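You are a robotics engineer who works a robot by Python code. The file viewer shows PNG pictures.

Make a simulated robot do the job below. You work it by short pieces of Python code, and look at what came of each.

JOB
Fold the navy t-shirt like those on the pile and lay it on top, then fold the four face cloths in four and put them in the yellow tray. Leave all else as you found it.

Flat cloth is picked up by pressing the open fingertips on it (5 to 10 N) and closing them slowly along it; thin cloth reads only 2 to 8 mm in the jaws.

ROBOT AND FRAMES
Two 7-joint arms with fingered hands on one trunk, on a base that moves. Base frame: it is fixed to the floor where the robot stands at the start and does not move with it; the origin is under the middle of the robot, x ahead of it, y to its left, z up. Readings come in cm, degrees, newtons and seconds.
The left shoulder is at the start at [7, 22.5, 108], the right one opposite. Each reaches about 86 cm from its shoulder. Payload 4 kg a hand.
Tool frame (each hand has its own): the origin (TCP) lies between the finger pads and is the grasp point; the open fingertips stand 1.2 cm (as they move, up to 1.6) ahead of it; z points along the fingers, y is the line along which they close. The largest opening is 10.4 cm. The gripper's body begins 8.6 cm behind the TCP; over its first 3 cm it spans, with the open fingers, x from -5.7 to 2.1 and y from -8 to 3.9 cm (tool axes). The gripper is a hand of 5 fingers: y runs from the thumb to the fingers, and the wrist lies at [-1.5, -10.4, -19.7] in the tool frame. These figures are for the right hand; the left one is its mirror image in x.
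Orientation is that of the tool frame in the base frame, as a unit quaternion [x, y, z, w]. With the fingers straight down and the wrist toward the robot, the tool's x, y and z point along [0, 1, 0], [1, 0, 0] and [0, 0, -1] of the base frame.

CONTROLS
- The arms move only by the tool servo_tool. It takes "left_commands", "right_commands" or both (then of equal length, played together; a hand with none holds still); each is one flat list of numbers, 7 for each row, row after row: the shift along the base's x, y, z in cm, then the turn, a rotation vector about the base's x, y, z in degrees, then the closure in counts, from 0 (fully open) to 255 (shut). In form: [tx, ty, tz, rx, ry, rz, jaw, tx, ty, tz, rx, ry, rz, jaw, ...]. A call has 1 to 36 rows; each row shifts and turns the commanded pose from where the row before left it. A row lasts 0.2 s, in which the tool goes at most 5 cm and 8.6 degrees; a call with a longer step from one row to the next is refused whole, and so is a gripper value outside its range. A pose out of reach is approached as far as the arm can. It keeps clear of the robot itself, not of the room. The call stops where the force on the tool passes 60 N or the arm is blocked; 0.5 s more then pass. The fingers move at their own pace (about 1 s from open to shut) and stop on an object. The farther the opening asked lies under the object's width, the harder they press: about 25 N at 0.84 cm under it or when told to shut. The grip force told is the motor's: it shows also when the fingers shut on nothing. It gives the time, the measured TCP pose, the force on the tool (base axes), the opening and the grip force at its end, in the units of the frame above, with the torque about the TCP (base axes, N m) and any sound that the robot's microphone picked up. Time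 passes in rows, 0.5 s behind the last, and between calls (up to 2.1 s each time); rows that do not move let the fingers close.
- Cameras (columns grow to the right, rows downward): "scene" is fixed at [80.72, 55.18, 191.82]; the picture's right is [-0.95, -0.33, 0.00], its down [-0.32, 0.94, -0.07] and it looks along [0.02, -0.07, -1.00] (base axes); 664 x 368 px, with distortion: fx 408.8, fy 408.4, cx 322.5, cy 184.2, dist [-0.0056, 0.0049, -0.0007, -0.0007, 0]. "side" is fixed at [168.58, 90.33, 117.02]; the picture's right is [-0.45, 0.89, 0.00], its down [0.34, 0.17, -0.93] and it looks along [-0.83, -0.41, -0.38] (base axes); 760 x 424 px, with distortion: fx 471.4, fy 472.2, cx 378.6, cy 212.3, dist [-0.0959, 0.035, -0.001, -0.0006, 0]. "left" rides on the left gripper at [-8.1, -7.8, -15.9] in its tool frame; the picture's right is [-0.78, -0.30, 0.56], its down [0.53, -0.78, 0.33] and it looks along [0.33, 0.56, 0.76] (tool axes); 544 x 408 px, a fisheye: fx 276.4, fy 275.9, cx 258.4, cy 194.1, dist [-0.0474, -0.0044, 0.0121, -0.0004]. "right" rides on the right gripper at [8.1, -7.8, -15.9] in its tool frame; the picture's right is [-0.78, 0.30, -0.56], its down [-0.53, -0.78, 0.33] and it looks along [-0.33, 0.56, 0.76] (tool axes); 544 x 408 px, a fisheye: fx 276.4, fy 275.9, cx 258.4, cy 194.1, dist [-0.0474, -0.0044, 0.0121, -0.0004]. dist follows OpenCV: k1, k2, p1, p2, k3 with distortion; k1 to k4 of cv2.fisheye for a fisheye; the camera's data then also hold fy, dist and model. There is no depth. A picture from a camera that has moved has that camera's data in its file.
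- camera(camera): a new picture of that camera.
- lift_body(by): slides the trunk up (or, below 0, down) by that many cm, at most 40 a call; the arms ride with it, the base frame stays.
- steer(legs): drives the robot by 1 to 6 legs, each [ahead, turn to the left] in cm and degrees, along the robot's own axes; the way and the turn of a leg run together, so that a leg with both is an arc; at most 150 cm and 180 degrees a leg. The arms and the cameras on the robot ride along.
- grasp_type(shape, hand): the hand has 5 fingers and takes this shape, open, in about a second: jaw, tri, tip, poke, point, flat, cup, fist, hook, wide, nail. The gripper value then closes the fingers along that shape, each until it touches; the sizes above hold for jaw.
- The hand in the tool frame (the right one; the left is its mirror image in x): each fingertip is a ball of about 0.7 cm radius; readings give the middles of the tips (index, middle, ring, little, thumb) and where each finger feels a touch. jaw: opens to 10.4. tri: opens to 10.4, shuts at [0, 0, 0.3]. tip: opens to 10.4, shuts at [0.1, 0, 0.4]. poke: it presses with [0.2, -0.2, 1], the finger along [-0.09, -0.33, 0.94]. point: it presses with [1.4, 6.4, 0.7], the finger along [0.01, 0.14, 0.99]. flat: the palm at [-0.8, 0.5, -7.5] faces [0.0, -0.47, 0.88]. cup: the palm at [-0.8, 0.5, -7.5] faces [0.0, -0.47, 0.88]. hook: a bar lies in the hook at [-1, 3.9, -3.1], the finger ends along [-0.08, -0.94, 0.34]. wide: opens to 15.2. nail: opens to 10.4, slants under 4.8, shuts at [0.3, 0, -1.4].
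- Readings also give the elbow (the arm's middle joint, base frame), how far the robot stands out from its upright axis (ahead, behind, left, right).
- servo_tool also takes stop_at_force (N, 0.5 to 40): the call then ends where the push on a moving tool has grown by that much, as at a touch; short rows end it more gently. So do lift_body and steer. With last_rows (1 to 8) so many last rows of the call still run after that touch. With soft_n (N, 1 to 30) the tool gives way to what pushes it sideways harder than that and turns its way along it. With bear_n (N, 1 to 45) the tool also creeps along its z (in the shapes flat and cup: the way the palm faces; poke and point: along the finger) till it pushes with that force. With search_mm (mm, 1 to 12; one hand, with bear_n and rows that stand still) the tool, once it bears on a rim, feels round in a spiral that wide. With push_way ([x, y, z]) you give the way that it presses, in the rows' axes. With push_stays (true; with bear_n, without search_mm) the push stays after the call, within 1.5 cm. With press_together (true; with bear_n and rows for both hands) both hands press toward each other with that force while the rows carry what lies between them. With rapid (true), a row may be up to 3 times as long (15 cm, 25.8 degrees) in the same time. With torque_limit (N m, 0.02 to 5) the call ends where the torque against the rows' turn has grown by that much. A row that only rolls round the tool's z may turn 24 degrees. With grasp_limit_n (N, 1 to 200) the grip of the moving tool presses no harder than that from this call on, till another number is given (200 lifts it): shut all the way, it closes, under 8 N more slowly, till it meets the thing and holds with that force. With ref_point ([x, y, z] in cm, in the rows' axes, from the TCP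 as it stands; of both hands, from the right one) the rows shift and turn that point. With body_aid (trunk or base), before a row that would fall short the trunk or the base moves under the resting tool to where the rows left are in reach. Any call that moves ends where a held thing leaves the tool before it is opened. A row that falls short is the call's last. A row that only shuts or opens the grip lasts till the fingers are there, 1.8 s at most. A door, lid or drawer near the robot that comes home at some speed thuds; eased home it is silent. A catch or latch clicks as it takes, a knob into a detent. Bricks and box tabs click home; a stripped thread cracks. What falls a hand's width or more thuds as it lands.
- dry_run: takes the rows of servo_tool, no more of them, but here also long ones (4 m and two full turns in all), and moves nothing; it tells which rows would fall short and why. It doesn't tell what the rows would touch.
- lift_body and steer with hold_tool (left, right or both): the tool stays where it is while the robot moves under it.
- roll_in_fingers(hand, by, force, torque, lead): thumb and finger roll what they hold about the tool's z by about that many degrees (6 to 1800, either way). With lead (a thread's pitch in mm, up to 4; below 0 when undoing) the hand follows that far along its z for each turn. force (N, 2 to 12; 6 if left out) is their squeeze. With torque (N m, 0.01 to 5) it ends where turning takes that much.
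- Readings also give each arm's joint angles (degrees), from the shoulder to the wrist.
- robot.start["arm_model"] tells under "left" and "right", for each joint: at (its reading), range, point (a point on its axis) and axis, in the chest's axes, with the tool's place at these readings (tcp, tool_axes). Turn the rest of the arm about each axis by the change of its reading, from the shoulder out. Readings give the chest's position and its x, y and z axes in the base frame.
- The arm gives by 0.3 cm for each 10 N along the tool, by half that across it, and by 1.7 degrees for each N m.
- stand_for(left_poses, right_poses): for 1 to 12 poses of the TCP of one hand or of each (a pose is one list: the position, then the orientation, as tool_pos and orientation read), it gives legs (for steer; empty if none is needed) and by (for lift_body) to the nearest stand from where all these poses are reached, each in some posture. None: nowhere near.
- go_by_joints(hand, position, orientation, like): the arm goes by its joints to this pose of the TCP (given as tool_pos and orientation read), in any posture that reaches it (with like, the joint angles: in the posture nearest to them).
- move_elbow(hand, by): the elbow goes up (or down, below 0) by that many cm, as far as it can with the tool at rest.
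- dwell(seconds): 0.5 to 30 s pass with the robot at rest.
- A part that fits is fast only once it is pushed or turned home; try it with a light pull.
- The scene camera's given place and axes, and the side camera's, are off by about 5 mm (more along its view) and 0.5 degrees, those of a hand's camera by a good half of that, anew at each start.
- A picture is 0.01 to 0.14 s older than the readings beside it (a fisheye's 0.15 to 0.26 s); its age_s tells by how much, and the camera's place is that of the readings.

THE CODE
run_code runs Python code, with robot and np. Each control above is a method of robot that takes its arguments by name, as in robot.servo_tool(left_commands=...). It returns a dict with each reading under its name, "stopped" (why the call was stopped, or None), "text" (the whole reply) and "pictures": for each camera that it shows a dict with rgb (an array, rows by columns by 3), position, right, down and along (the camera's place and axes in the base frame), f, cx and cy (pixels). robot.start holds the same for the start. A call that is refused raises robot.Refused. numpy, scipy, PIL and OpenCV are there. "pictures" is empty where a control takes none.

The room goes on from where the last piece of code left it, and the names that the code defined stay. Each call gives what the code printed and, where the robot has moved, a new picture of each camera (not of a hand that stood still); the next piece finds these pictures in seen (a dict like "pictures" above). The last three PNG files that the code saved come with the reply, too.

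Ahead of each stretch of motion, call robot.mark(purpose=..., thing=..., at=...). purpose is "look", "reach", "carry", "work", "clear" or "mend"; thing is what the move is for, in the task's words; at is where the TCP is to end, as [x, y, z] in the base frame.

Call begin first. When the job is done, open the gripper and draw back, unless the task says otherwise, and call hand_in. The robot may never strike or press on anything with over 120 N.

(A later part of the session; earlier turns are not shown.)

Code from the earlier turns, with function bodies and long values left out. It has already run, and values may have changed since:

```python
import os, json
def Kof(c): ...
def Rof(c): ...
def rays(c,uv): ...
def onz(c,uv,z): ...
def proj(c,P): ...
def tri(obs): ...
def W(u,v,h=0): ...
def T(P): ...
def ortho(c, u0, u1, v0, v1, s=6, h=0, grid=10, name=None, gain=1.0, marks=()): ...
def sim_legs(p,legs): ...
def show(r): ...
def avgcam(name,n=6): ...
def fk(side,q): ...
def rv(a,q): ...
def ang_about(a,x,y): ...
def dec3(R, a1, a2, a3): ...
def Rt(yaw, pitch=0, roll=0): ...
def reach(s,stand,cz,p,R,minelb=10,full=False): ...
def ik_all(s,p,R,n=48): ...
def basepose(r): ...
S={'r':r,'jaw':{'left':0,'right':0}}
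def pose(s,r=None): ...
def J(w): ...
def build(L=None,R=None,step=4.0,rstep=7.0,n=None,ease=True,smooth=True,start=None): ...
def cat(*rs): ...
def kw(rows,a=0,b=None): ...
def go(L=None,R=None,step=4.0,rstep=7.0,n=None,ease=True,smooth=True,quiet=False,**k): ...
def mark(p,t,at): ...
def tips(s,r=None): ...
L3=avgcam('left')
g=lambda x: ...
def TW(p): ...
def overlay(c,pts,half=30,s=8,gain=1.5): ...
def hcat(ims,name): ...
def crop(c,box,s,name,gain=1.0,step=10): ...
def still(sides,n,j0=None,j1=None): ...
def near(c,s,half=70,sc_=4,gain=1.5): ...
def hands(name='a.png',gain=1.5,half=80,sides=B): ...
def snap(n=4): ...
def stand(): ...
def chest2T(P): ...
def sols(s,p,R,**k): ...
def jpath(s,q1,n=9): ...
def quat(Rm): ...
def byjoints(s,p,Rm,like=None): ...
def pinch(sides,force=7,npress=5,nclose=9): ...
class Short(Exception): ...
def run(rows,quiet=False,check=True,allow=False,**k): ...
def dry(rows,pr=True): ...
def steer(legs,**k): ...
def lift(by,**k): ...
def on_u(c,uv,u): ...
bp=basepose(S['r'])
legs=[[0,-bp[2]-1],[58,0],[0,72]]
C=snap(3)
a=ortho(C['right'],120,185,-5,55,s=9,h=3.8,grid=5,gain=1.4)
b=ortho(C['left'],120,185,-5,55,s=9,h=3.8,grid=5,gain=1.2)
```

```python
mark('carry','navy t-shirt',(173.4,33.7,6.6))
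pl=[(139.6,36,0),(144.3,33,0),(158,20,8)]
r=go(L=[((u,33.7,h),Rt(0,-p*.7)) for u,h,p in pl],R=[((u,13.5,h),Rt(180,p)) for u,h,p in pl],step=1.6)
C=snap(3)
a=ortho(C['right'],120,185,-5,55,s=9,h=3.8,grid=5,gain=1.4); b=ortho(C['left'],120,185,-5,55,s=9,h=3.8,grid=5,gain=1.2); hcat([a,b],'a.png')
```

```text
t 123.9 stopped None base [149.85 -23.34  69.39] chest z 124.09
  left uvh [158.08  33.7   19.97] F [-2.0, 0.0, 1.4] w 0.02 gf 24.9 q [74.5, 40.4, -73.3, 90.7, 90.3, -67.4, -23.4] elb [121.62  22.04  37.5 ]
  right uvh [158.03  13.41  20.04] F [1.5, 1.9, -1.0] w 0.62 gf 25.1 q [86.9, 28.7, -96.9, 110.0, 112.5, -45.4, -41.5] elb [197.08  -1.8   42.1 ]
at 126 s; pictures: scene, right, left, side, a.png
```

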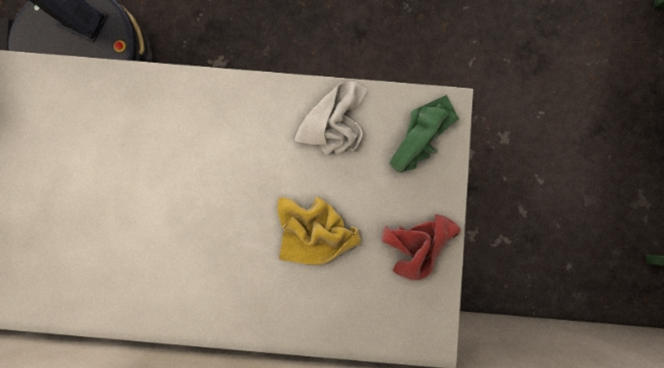

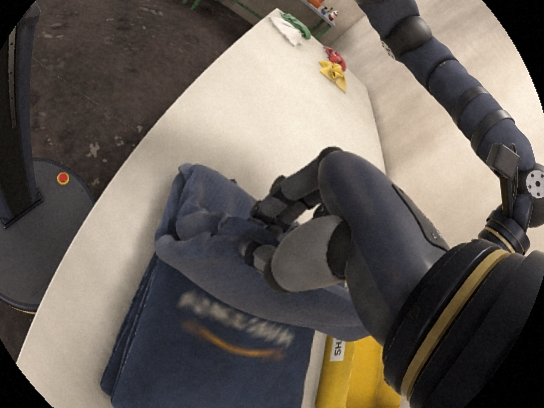

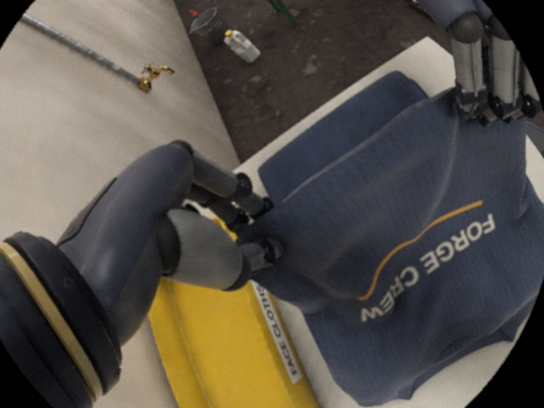

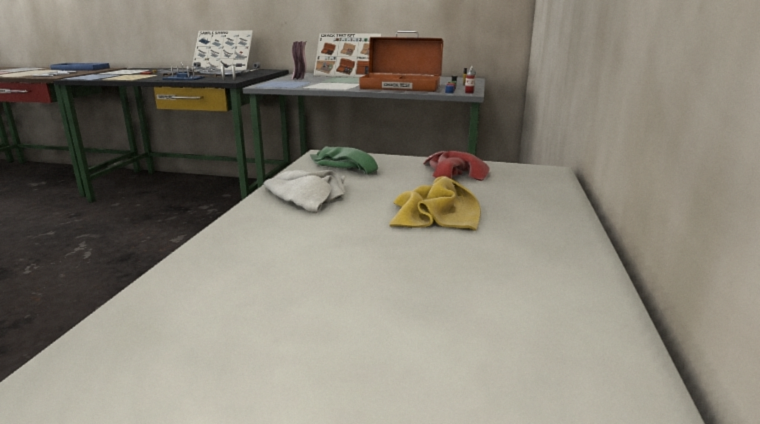

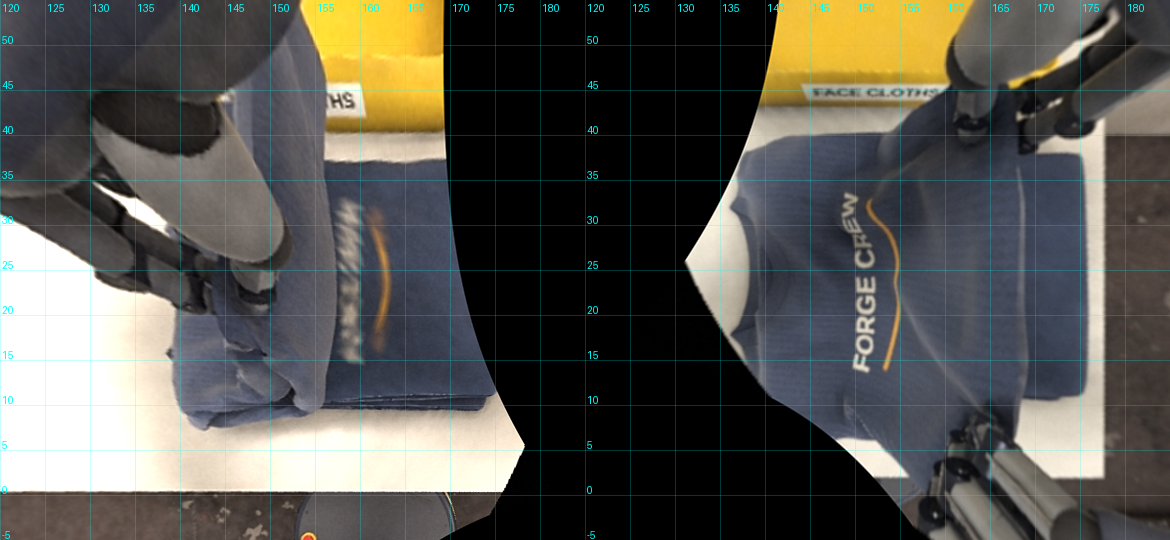

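```python
mark('carry','navy t-shirt',(173.4,33.7,6.8))
pl=[(170,9,20),(173.2,6.9,24)]
r=go(L=[((u,33.7,h),Rt(0,-p*.7)) for u,h,p in pl],R=[((u,13.5,h),Rt(180,p)) for u,h,p in pl],step=1.6)
C=snap(3)
a=ortho(C['right'],125,185,-5,50,s=10,h=5,grid=5,gain=1.4); b=ortho(C['left'],125,185,-5,50,s=10,h=5,grid=5,gain=1.3); hcat([a,b],'a.png')
```

```text
t 129.2 stopped None base [149.85 -23.36  69.39] chest z 124.14
  left uvh [173.18  33.71   6.93] F [-3.5, -2.1, -0.4] w 0.0 gf 24.9 q [70.7, 4.3, -81.4, 49.2, 79.8, -64.4, -27.3] elb [141.77  20.55  33.4 ]
  right uvh [173.26  13.5    6.84] F [2.1, 0.4, -1.0] w 0.58 gf 25.0 q [58.8, 44.4, -85.8, 86.6, 135.0, -60.3, -96.3] elb [201.22 -12.34  31.2 ]
at 129 s; pictures: scene, right, left, side, a.png
```

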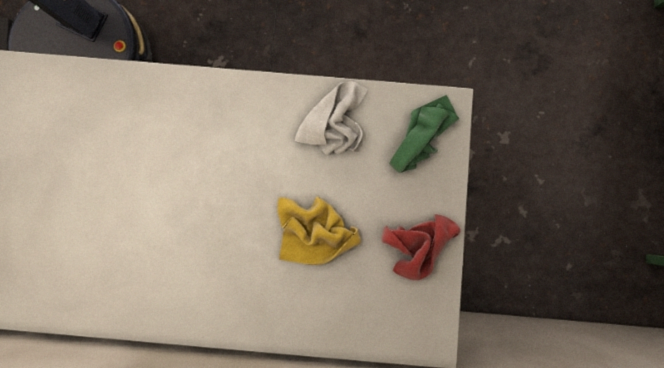

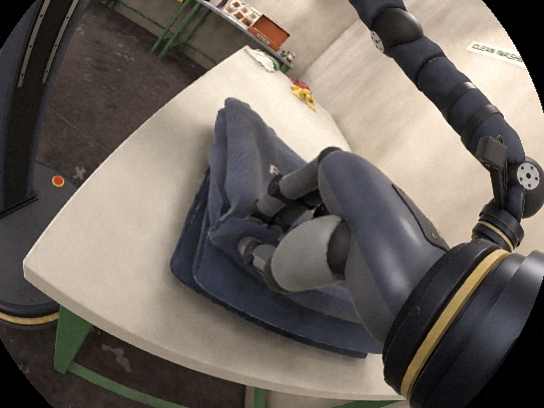

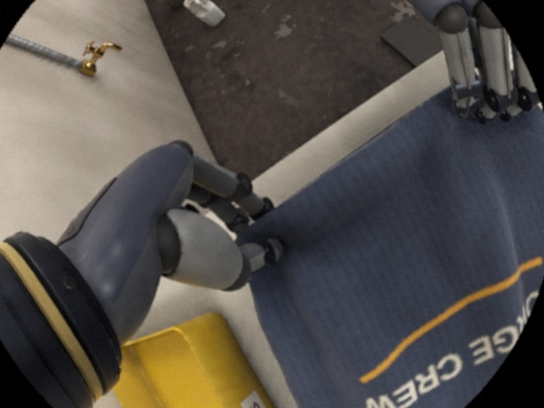

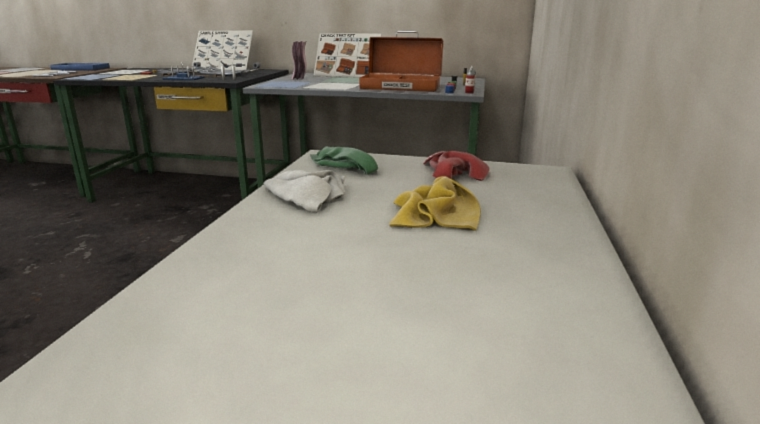

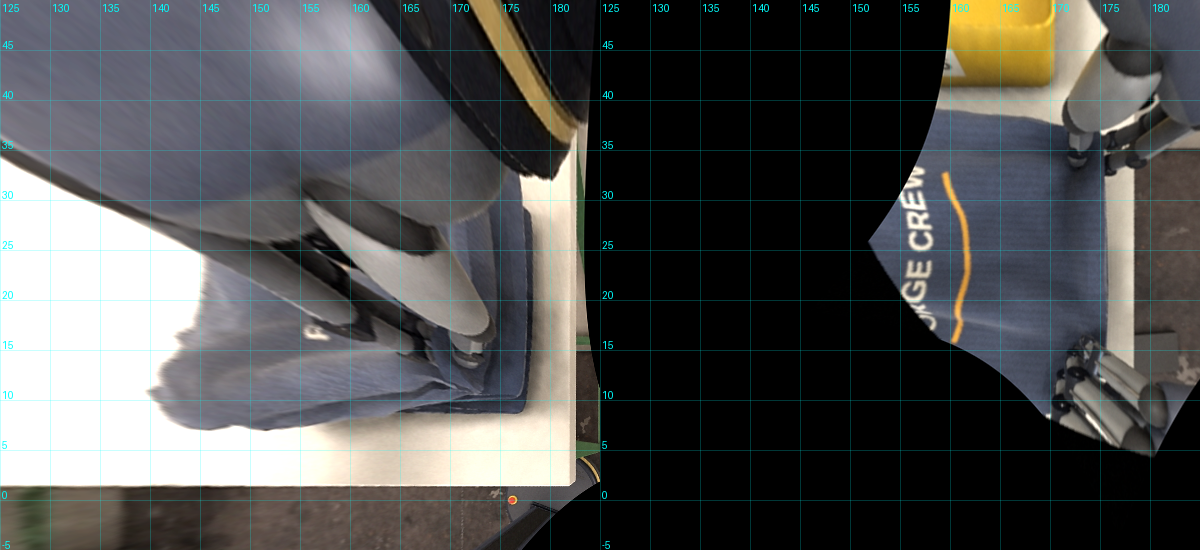

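```python
mark('clear','navy t-shirt',(166,33,26))
r=go(L=[((174.0,33.7,6.7),)],R=[((174.0,13.5,6.7),)],n=2,quiet=True)
r=go(L=[((174.2,33.7,7.6),None,J(4))],R=[((174.2,13.5,7.6),None,J(4))],n=4,ease=False,quiet=True)
r=go(L=[((174.2,33.7,12),Rt(0,-12),J(5)),((152,34,26),Rt(35,0))],R=[((174.2,13.5,12),Rt(180,18),J(5)),((176,16,26),Rt(135,0))])
C=snap(4)
a=ortho(C['right'],125,185,-5,50,s=10,h=5,grid=5,gain=1.4); b=ortho(C['left'],125,185,-5,50,s=10,h=5,grid=5,gain=1.3); hcat([a,b],'a.png')
```

```text
t 134.0 stopped None base [149.84 -23.34  69.38] chest z 124.22
  left uvh [151.98  33.95  26.  ] F [-2.1, -0.8, -0.4] w 4.9 gf 0.1 q [77.2, 55.5, -70.9, 110.6, 73.7, -65.5, 20.5] elb [113.8   18.86  40.3 ]
  right uvh [175.98  16.01  26.01] F [0.2, 1.2, -0.9] w 4.8 gf 0.0 q [98.2, 53.7, -96.8, 118.6, 95.1, -50.4, -1.3] elb [204.49 -14.09  46.9 ]
at 134 s; pictures: scene, right, left, side, a.png
```

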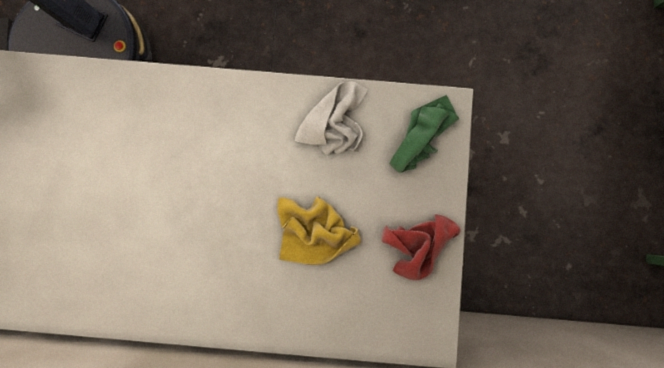

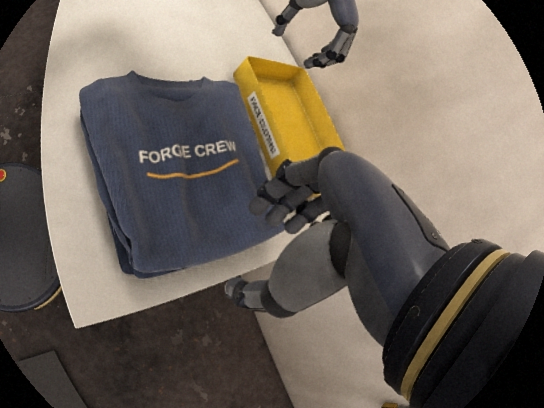

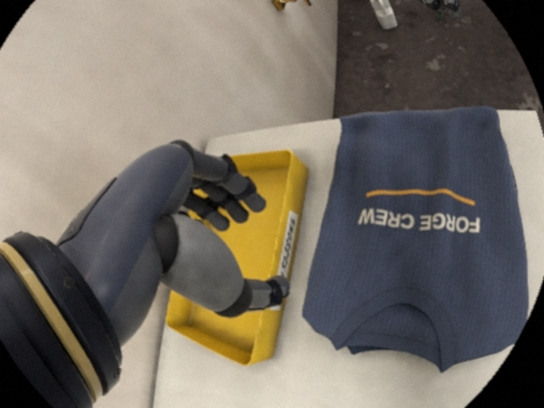

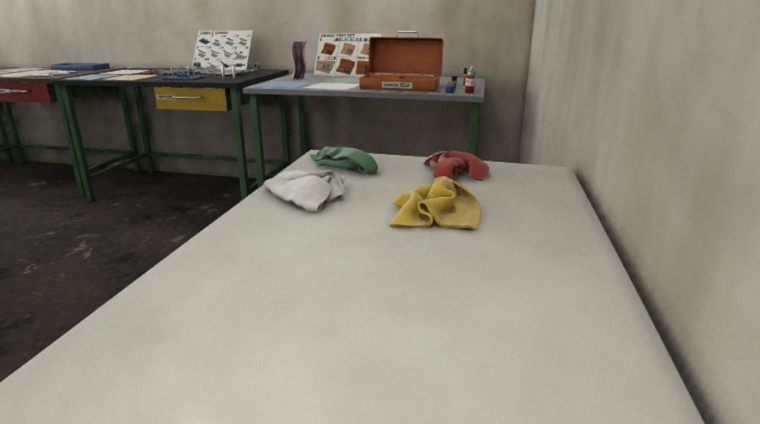

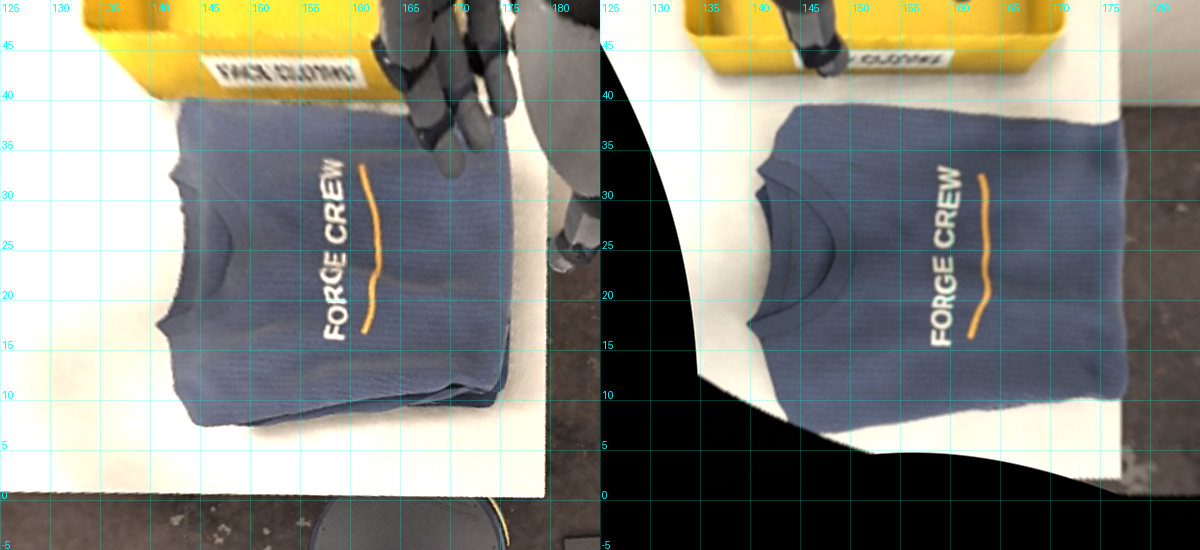

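```python
crop(C['right'],(65,55,305,295),5,'a.png',1.7)
crop(C['left'],(290,95,544,385),4,'b.png',1.5)
CP=C
```

```text
at 134 s; pictures: a.png, b.png
```

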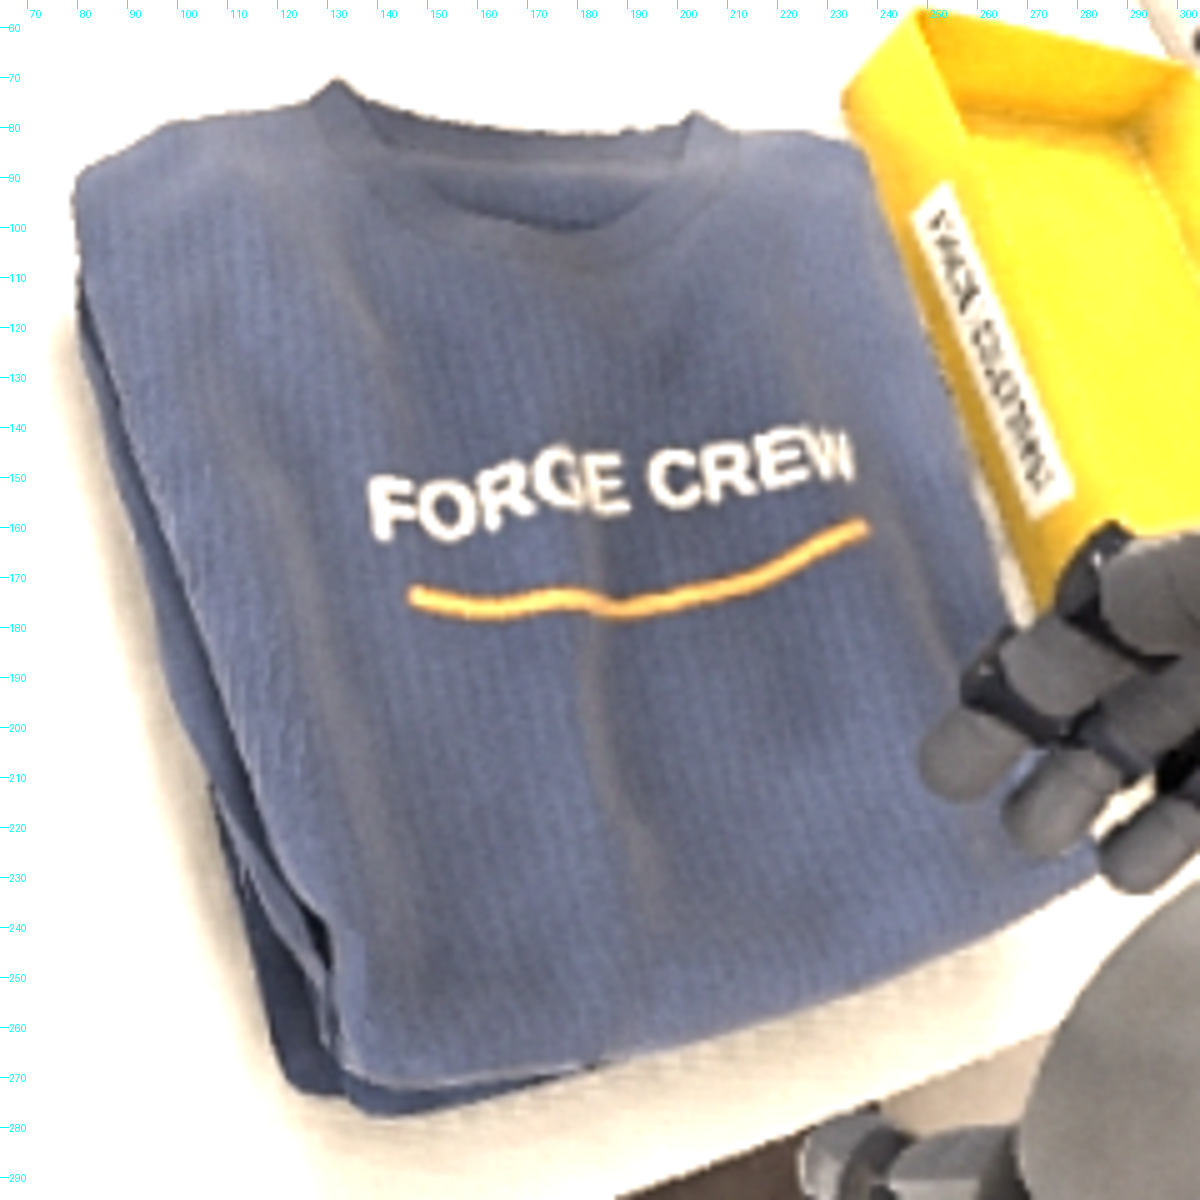

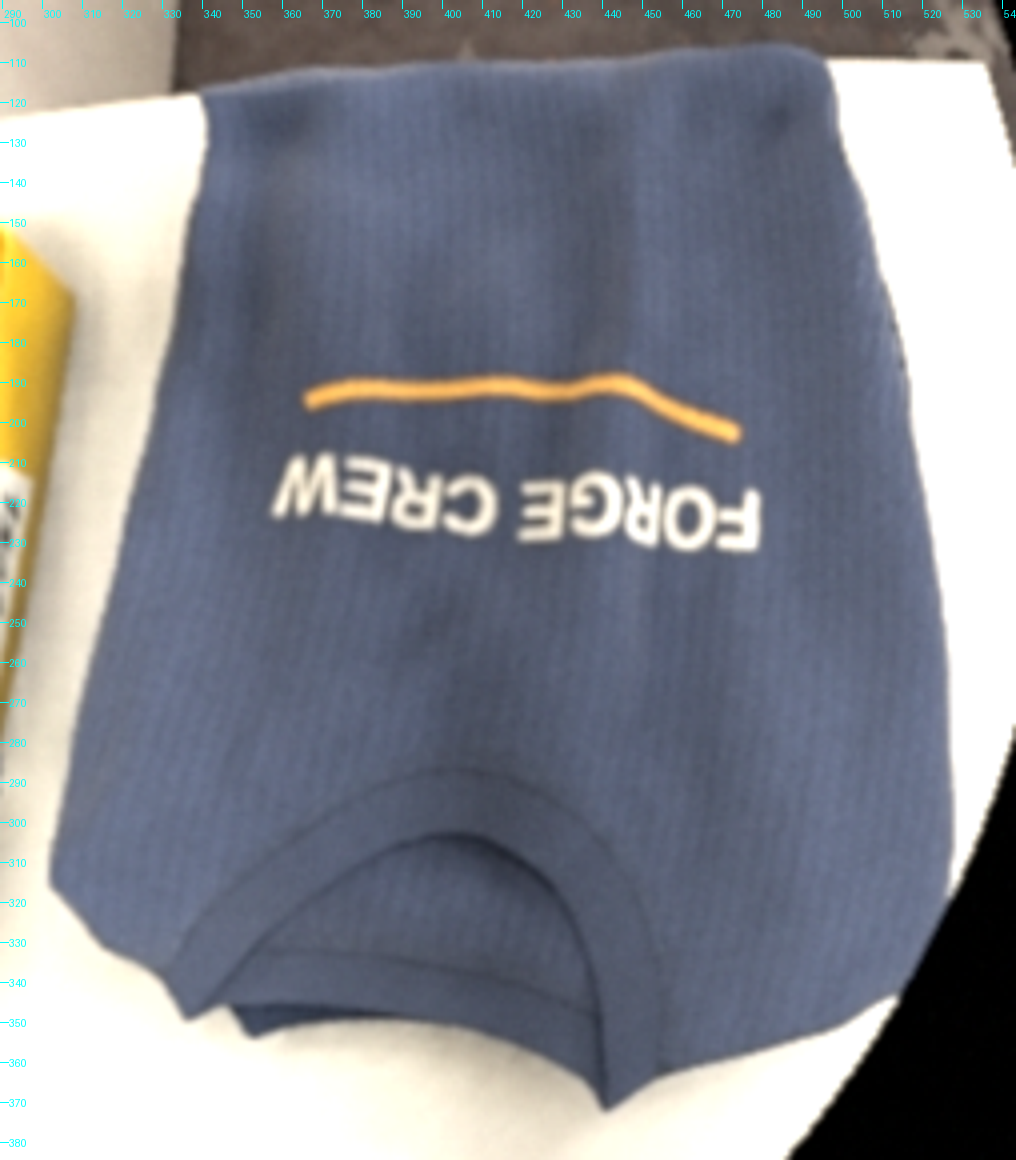

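```python
for n,a,b in [('neck near',(132,70),(441,372)),('neck far',(204,77),(336,349)),('sh far',(237,85),(302,315)),('sh near',(80,90),(521,331)),('arc near',(146.5,174),(474.5,203)),('arc far',(238,160),(365.5,194.5)),('F top',(138,150.5),(479,231.5)),('fold near',(134,270),(495,109)),('fold far',(286,228),(339.5,118)),('front neck',(177,101),(404,302.5))]:
    X,e=tri([(CP['right'],a),(CP['left'],b)]); print(n,T(X),e)
```

```text
neck near [139.59  17.67   4.15] [0.22, 0.22]
neck far [140.42  33.65   3.27] [0.16, 0.16]
sh far [144.86  38.8    6.33] [0.07, 0.07]
sh near [145.5    7.52   5.94] [0.06, 0.06]
arc near [161.75  16.31   5.89] [0.02, 0.02]
arc far [162.19  31.89   7.34] [0.15, 0.15]
F top [157.96  15.72   6.17] [0.05, 0.05]
fold near [174.66  10.87   8.01] [0.49, 0.49]
fold far [175.39  37.03   6.92] [0.2, 0.2]
front neck [148.53  25.03   5.21] [0.09, 0.09]
at 134 s; pictures: none, as the robot has not moved
```

```python
for yw,pt in [(95,0),(100,-8),(110,-8)]:
    print(yw,pt,reach('right',*stand(),(147,0.5,3),Rt(yw,pt)))
    dry(build(R=[((152,3,16),Rt(yw+10,pt),J(6)),((147,0.3,3.2),Rt(yw,pt)),((147,6.3,3.2),)]))
```

```text
95 0 24
DRY 15 rows: ["right hand would fall short: row 9, 10, 11, 12 (row 9: the arm would meet the robot's body; short by 1.3 cm and 2.0 degrees; another posture of the arm reaches the last pose; with body_aid the robot looks for a place from which the rows are in reach)"]
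100 -8 22
DRY 15 rows: ["right hand would fall short: row 11, 12 (row 11: the arm would meet the robot's body; short by 4.4 cm and 2.0 degrees; another posture of the arm reaches the last pose; with body_aid the robot looks for a place from which the rows are in reach)"]
110 -8 24
DRY 15 rows: ["right hand would fall short: row 11, 12 (row 11: the arm would meet the robot's body; short by 1.2 cm and 1.0 degrees; another posture of the arm reaches the last pose; with body_aid the robot looks for a place from which the rows are in reach)"]
at 134 s; pictures: scene, side
```

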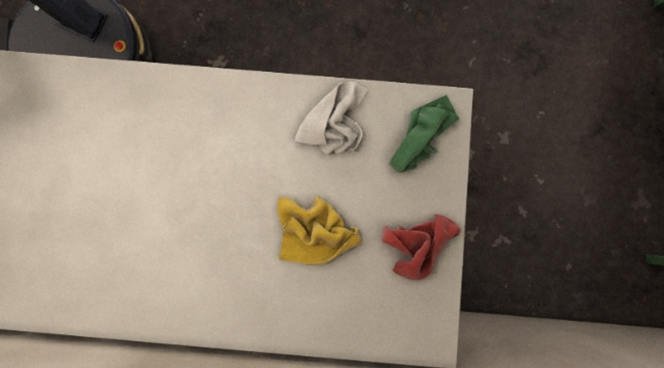

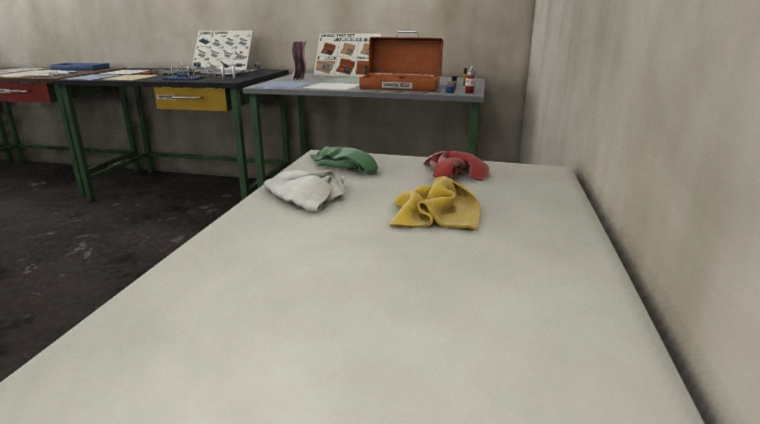

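```python
bp=basepose(S['r']); legs=[[-16,-62],[-37.5,0],[0,83]]; print(sim_legs(bp,legs))
print([reach('right',(100,-37,90),cz,(147,v,3),Rt(90)) for cz in (114,124) for v in (-1,6)])
for st in [(100,-14,90),(100,-10,90)]:
  for cz in (108,114):
    print(st,cz,'tray',[reach('right',st,cz,p,Rt(y,pt)) for p,y,pt in [((145,50,3),90,15),((162,50,3),90,15),((162,60,15),70,15),((145,62,15),90,15)]],'cloths',[reach('left',st,cz,p,Rt(y,pt)) for p,y,pt in [((20,42,1.5),140,0),((20,42,1.5),140,15),((19,22,1.5),150,0),((48,49,1.2),120,0)]])
mark('reach','navy t-shirt',(147,0,3))
r=steer(legs)
print(sorted(os.listdir('pics'))[-30:])
```

```text
[100.71 -37.61  90.38]
[20, 30, 30, 39]
(100, -14, 90) 108 tray [56, 51, 23, 51] cloths [-1, 40, 52, 58]
(100, -14, 90) 114 tray [60, 45, 24, 51] cloths [-1, 31, 55, 64]
(100, -10, 90) 108 tray [47, 62, 46, 66] cloths [26, 52, 51, 57]
(100, -10, 90) 114 tray [51, 57, 46, 66] cloths [14, 46, 50, 62]
t 143.2 stopped None base [100.28 -36.01  88.29] chest z 124.22
  left uvh [83.72 18.93 26.03] F [1.1, -1.6, -0.4] w 4.9 gf 0.1 q [77.2, 55.4, -70.8, 110.4, 73.8, -65.8, 20.3] elb [52.51 -7.72 40.3 ]
  right uvh [112.2    9.64  25.97] F [1.0, -0.5, -1.7] w 4.8 gf 0.0 q [98.0, 53.6, -96.7, 118.7, 95.0, -50.4, -1.3] elb [149.01  -9.55  46.9 ]
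['327_left.json', '327_left.png', '328_left.json', '328_left.png', '329_left.json', '329_left.png', '330_right.json', '330_right.png', '331_right.json', '331_right.png', '332_right.json', '332_right.png', '333_right.json', '333_right.png', '334_left.json', '334_left.png', '334_right.json', '334_right.png', '334_scene.json', '334_scene.png', '334_side.json', '334_side.png', '338_left.json', '338_left.png', '338_right.json', '338_right.png', '338_scene.json', '338_scene.png', '338_side.json', '338_side.png']
at 143 s; pictures: scene, right, left, side
```

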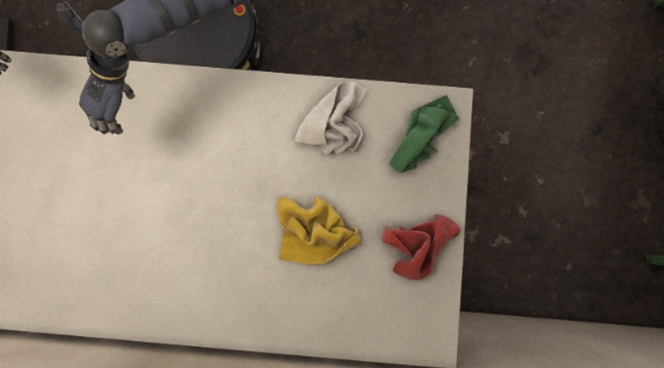

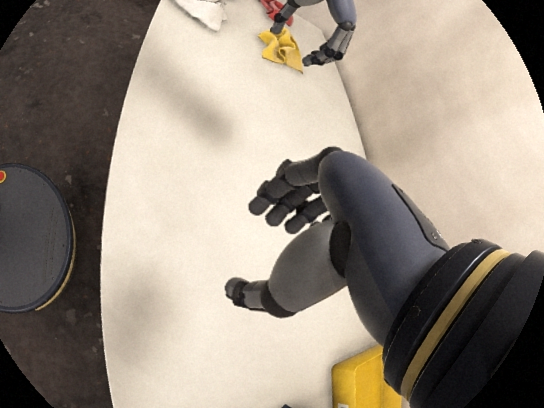

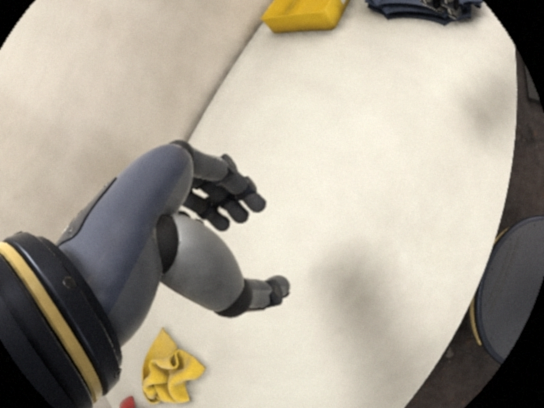

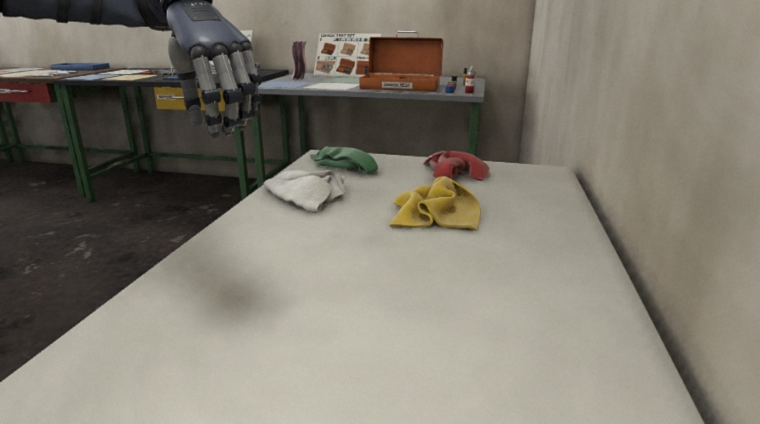

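```python
mark('reach','navy t-shirt',(146.3,-1.5,3))
r=go(R=[((141,-1.5,13),Rt(98),J(8)),((146.3,-1.5,3.0),Rt(90))])
print(tips('right'))
C=snap(4)
crop(C['right'],(80,20,400,260),4,'a.png',1.7)
```

```text
t 146.3 stopped None base [100.29 -36.02  88.28] chest z 124.23
  left uvh [83.73 18.91 26.01] F [-1.4, -0.2, 2.7] w 4.9 gf 0.2 q [77.2, 55.4, -70.8, 110.4, 73.8, -65.7, 20.3] elb [52.51 -7.72 40.3 ]
  right uvh [146.31  -1.56   3.  ] F [-0.9, 0.4, -0.9] w 8.04 gf 0.0 q [86.5, 98.5, -131.2, 116.1, 25.2, -21.2, 59.3] elb [155.66 -34.23  43.  ]
[[145.68   3.14   2.61]
 [147.56   3.21   2.59]
 [149.1    3.15   2.91]
 [150.64   3.26   4.33]
 [146.26  -6.31   2.68]]
at 146 s; pictures: scene, right, side, a.png
```

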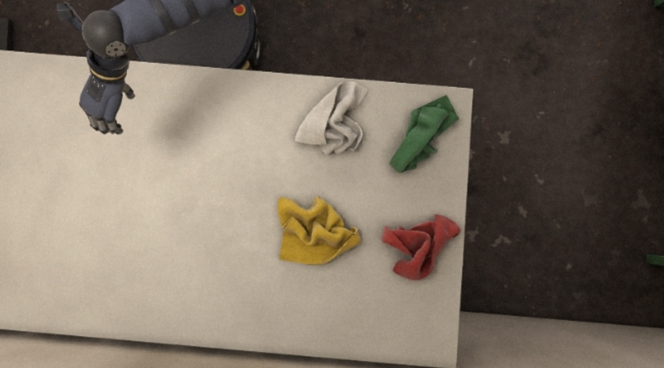

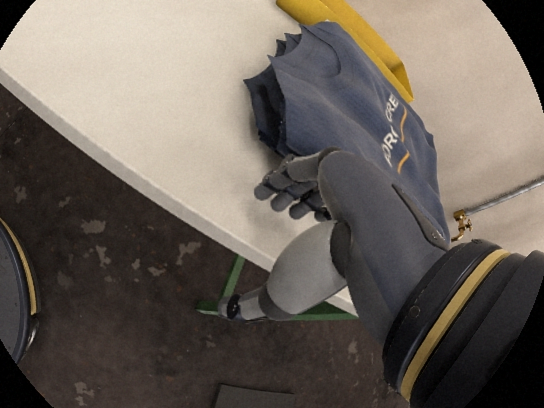

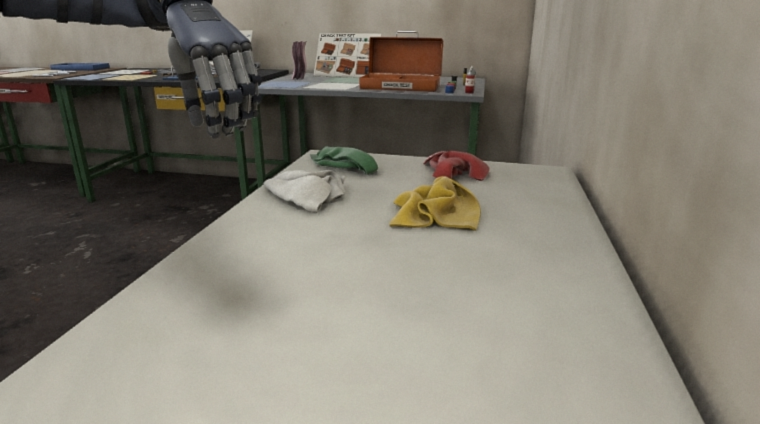

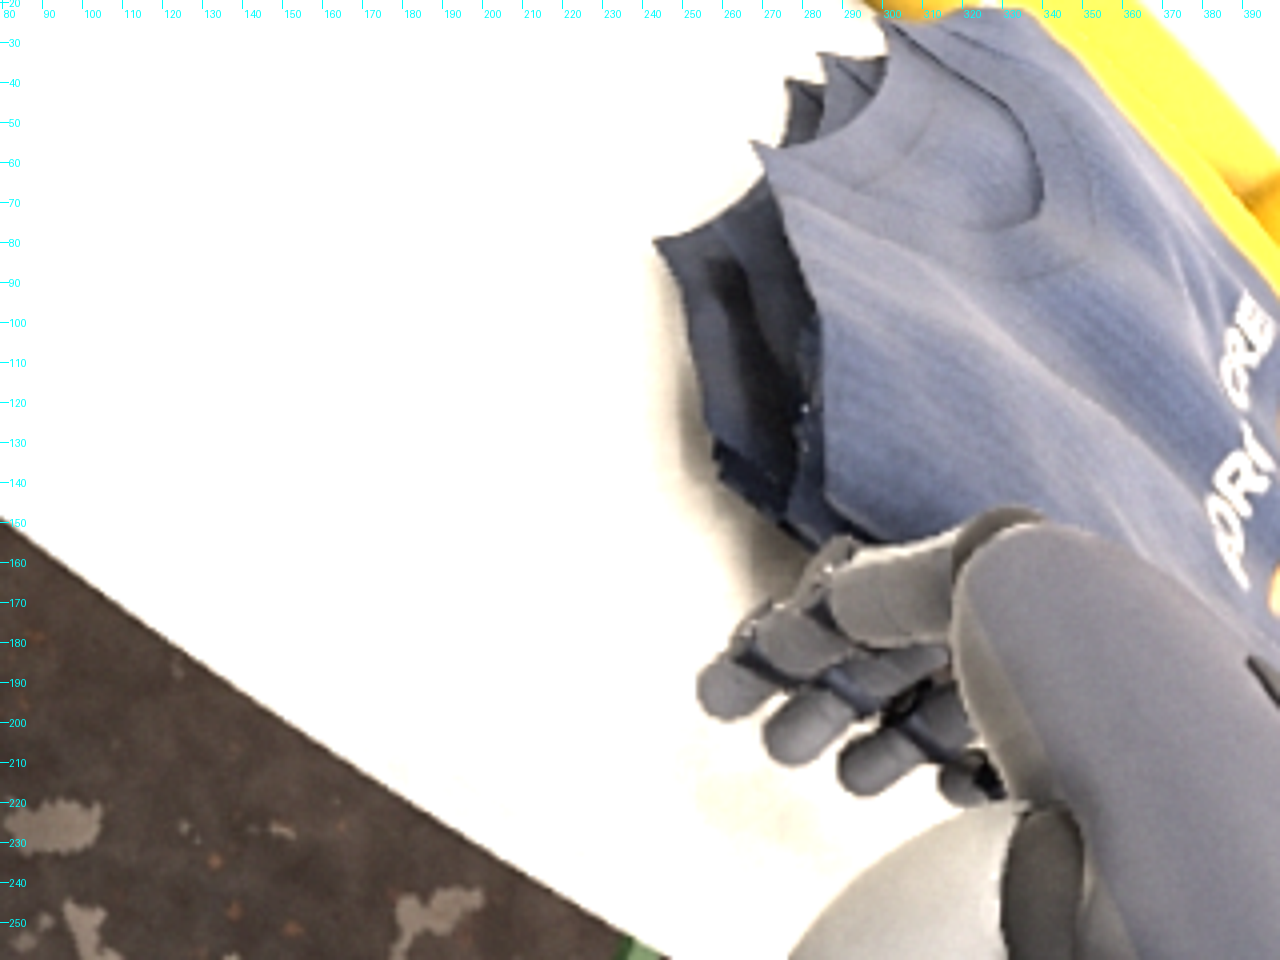

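```python
mark('work','navy t-shirt',(146.3,4.4,3.4))
r=go(R=[((146.3,4.4,3.4),Rt(90))],step=1.0,stop_at_force=6)
C=snap(4)
crop(C['right'],(150,20,470,260),4,'a.png',1.7)
```

```text
t 149.2 stopped None base [100.27 -36.06  88.28] chest z 124.23
  left uvh [83.71 18.89 26.05] F [0.6, 0.1, -0.6] w 4.9 gf 0.1 q [77.2, 55.4, -70.8, 110.4, 73.8, -65.7, 20.3] elb [52.51 -7.72 40.3 ]
  right uvh [146.22   4.42   3.42] F [1.4, -3.6, 0.8] w 7.97 gf 0.0 q [86.4, 89.0, -127.5, 109.7, 32.1, -22.7, 59.6] elb [155.94 -28.63  42.8 ]
at 150 s; pictures: scene, right, side, a.png
```

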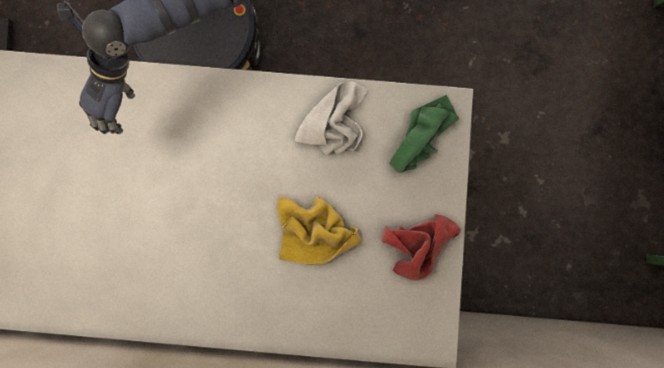

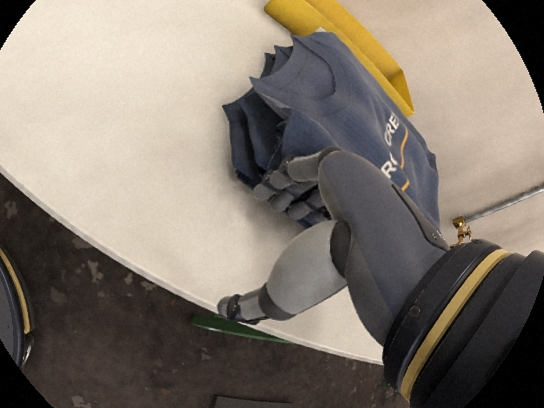

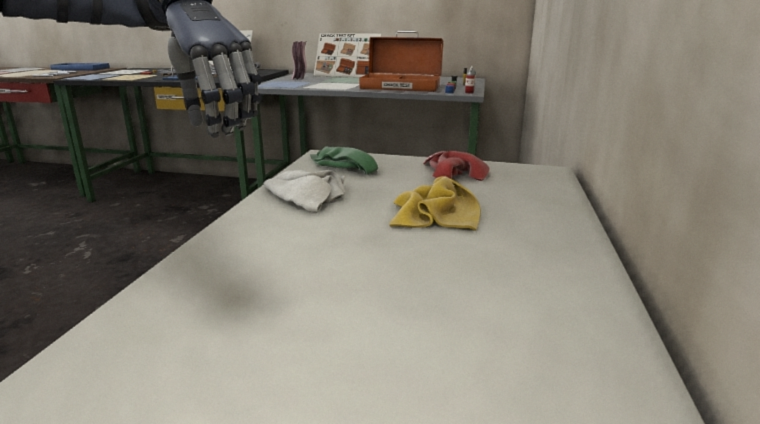

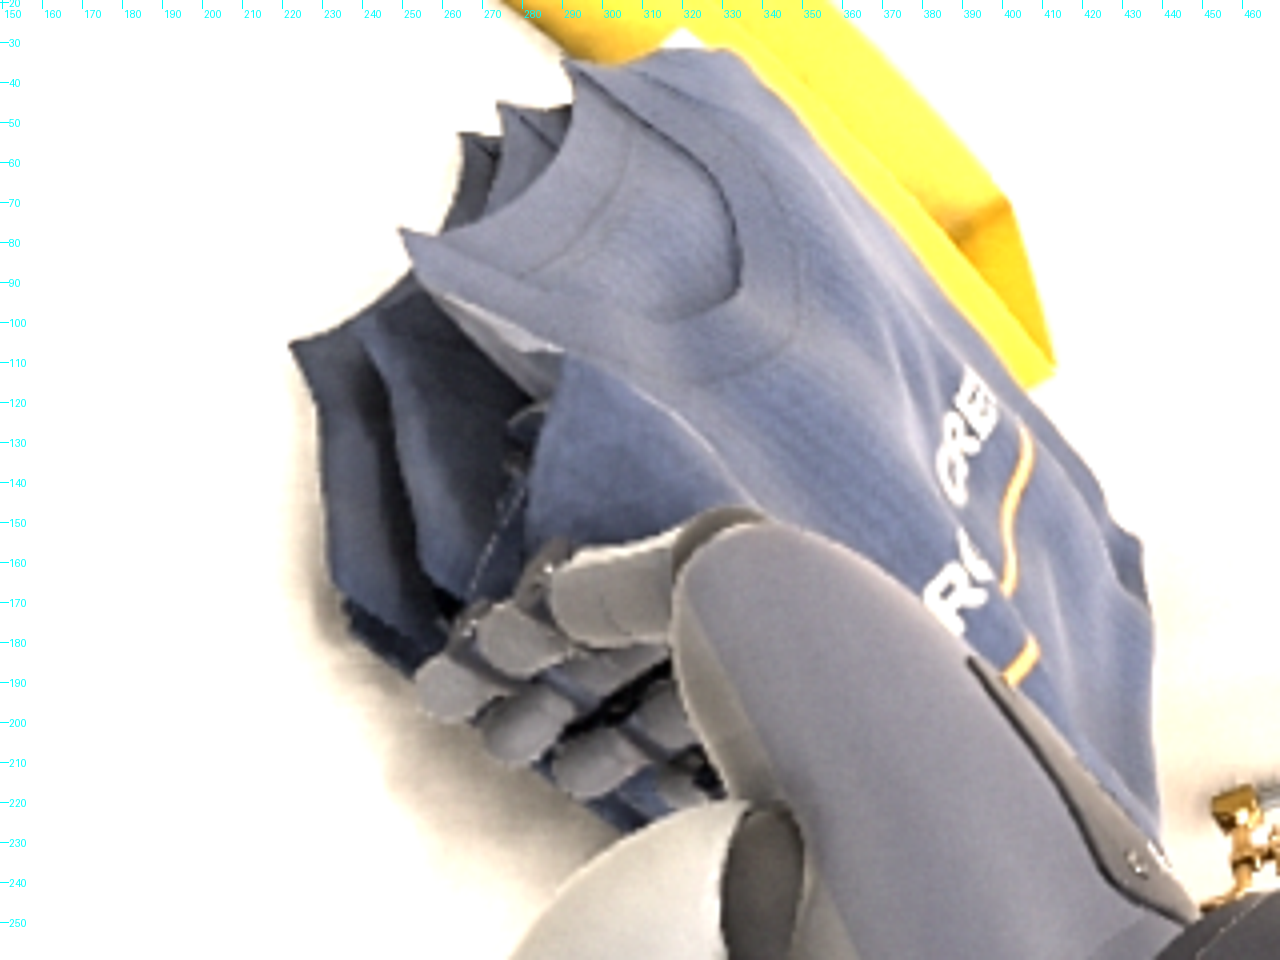

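```python
mark('clear','navy t-shirt',(152,8,26))
r=go(R=[((146.3,0.5,3.6),),((148,2,14),Rt(97)),((154,10,26),Rt(110),J(5))],step=3)
C=snap(4)
ortho(C['right'],125,185,-5,50,s=16,h=5.5,grid=5,gain=1.5,name='a.png')
```

```text
t 152.5 stopped None base [100.29 -36.03  88.28] chest z 124.07
  left uvh [83.72 18.91 26.04] F [-1.2, -2.1, 0.8] w 4.9 gf 0.1 q [78.4, 55.6, -72.0, 110.4, 74.3, -65.3, 20.5] elb [52.41 -7.69 40.5 ]
  right uvh [154.06  10.01  26.  ] F [1.0, -1.3, 0.5] w 4.68 gf 0.0 q [81.8, 92.6, -79.2, 92.5, 105.7, -58.5, -26.1] elb [156.06 -30.21  44.3 ]
at 152 s; pictures: scene, right, side, a.png
```

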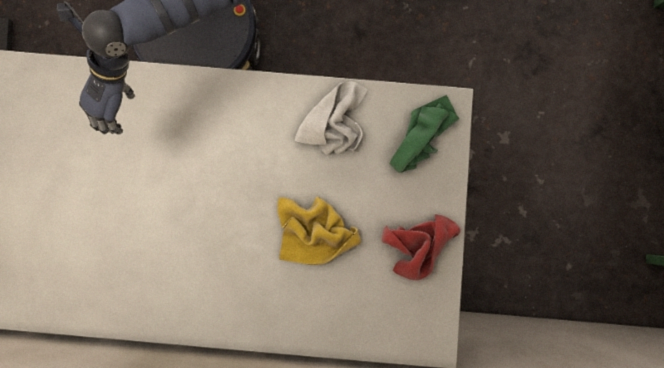

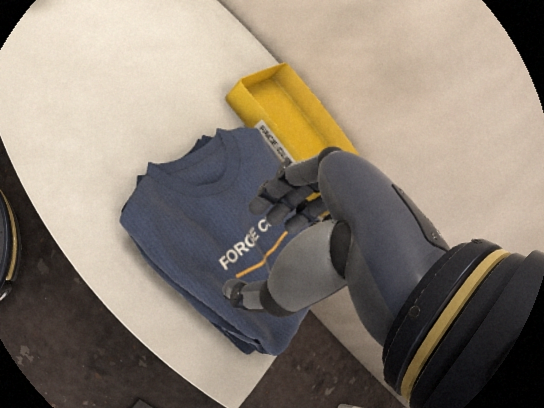

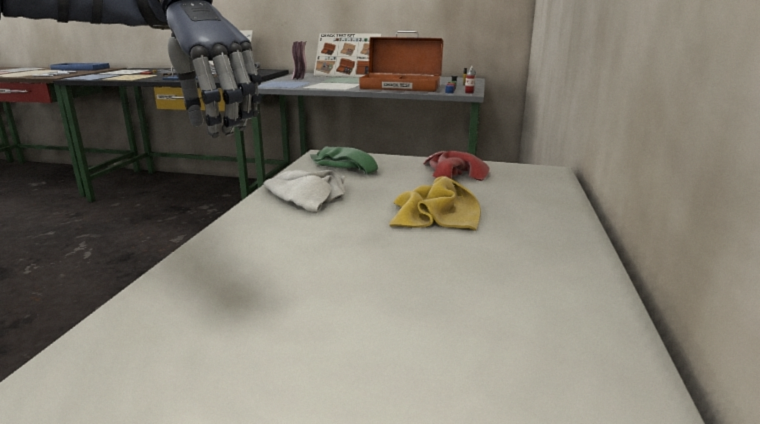

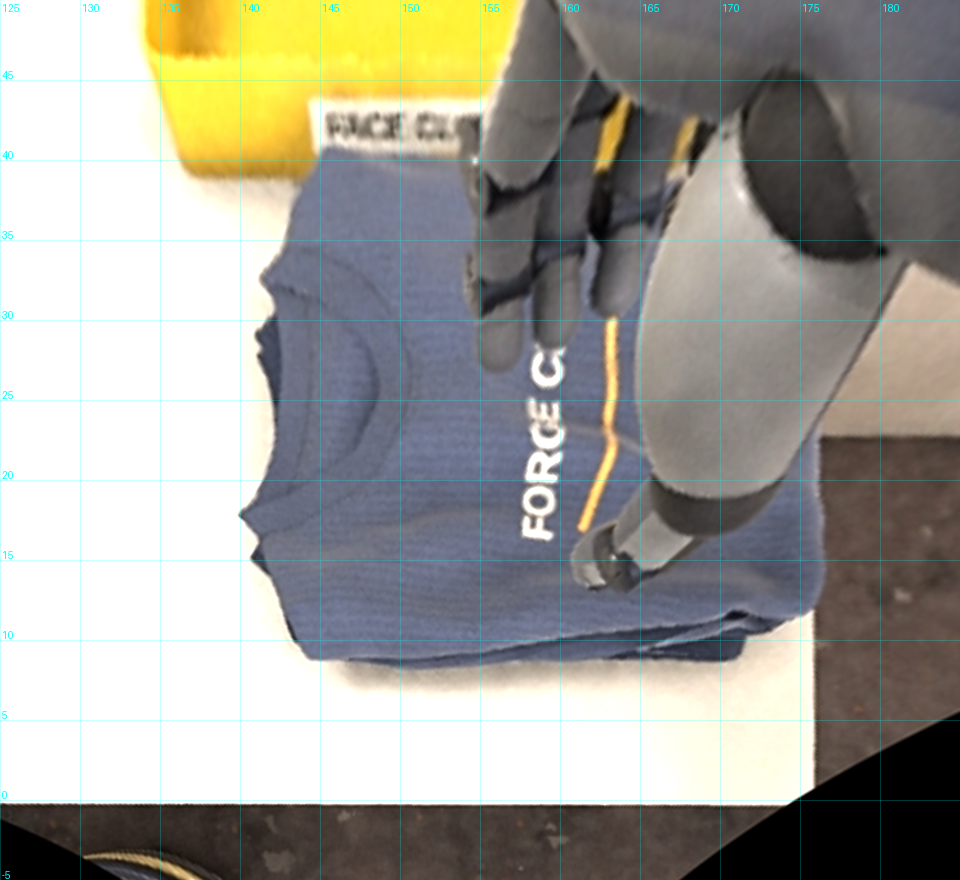

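```python
SCc=avgcam('scene',12); SDc=avgcam('side',12)
ortho(SCc,-2,56,-3,58,s=18,h=1.5,grid=5,name='a.png',gain=1.35)
crop(SDc,(255,135,505,240),6,'b.png',1.4)
crop(L3,(165,75,385,400),3,'c.png',1.05)
```

```text
at 152 s; pictures: a.png, b.png, c.png
```

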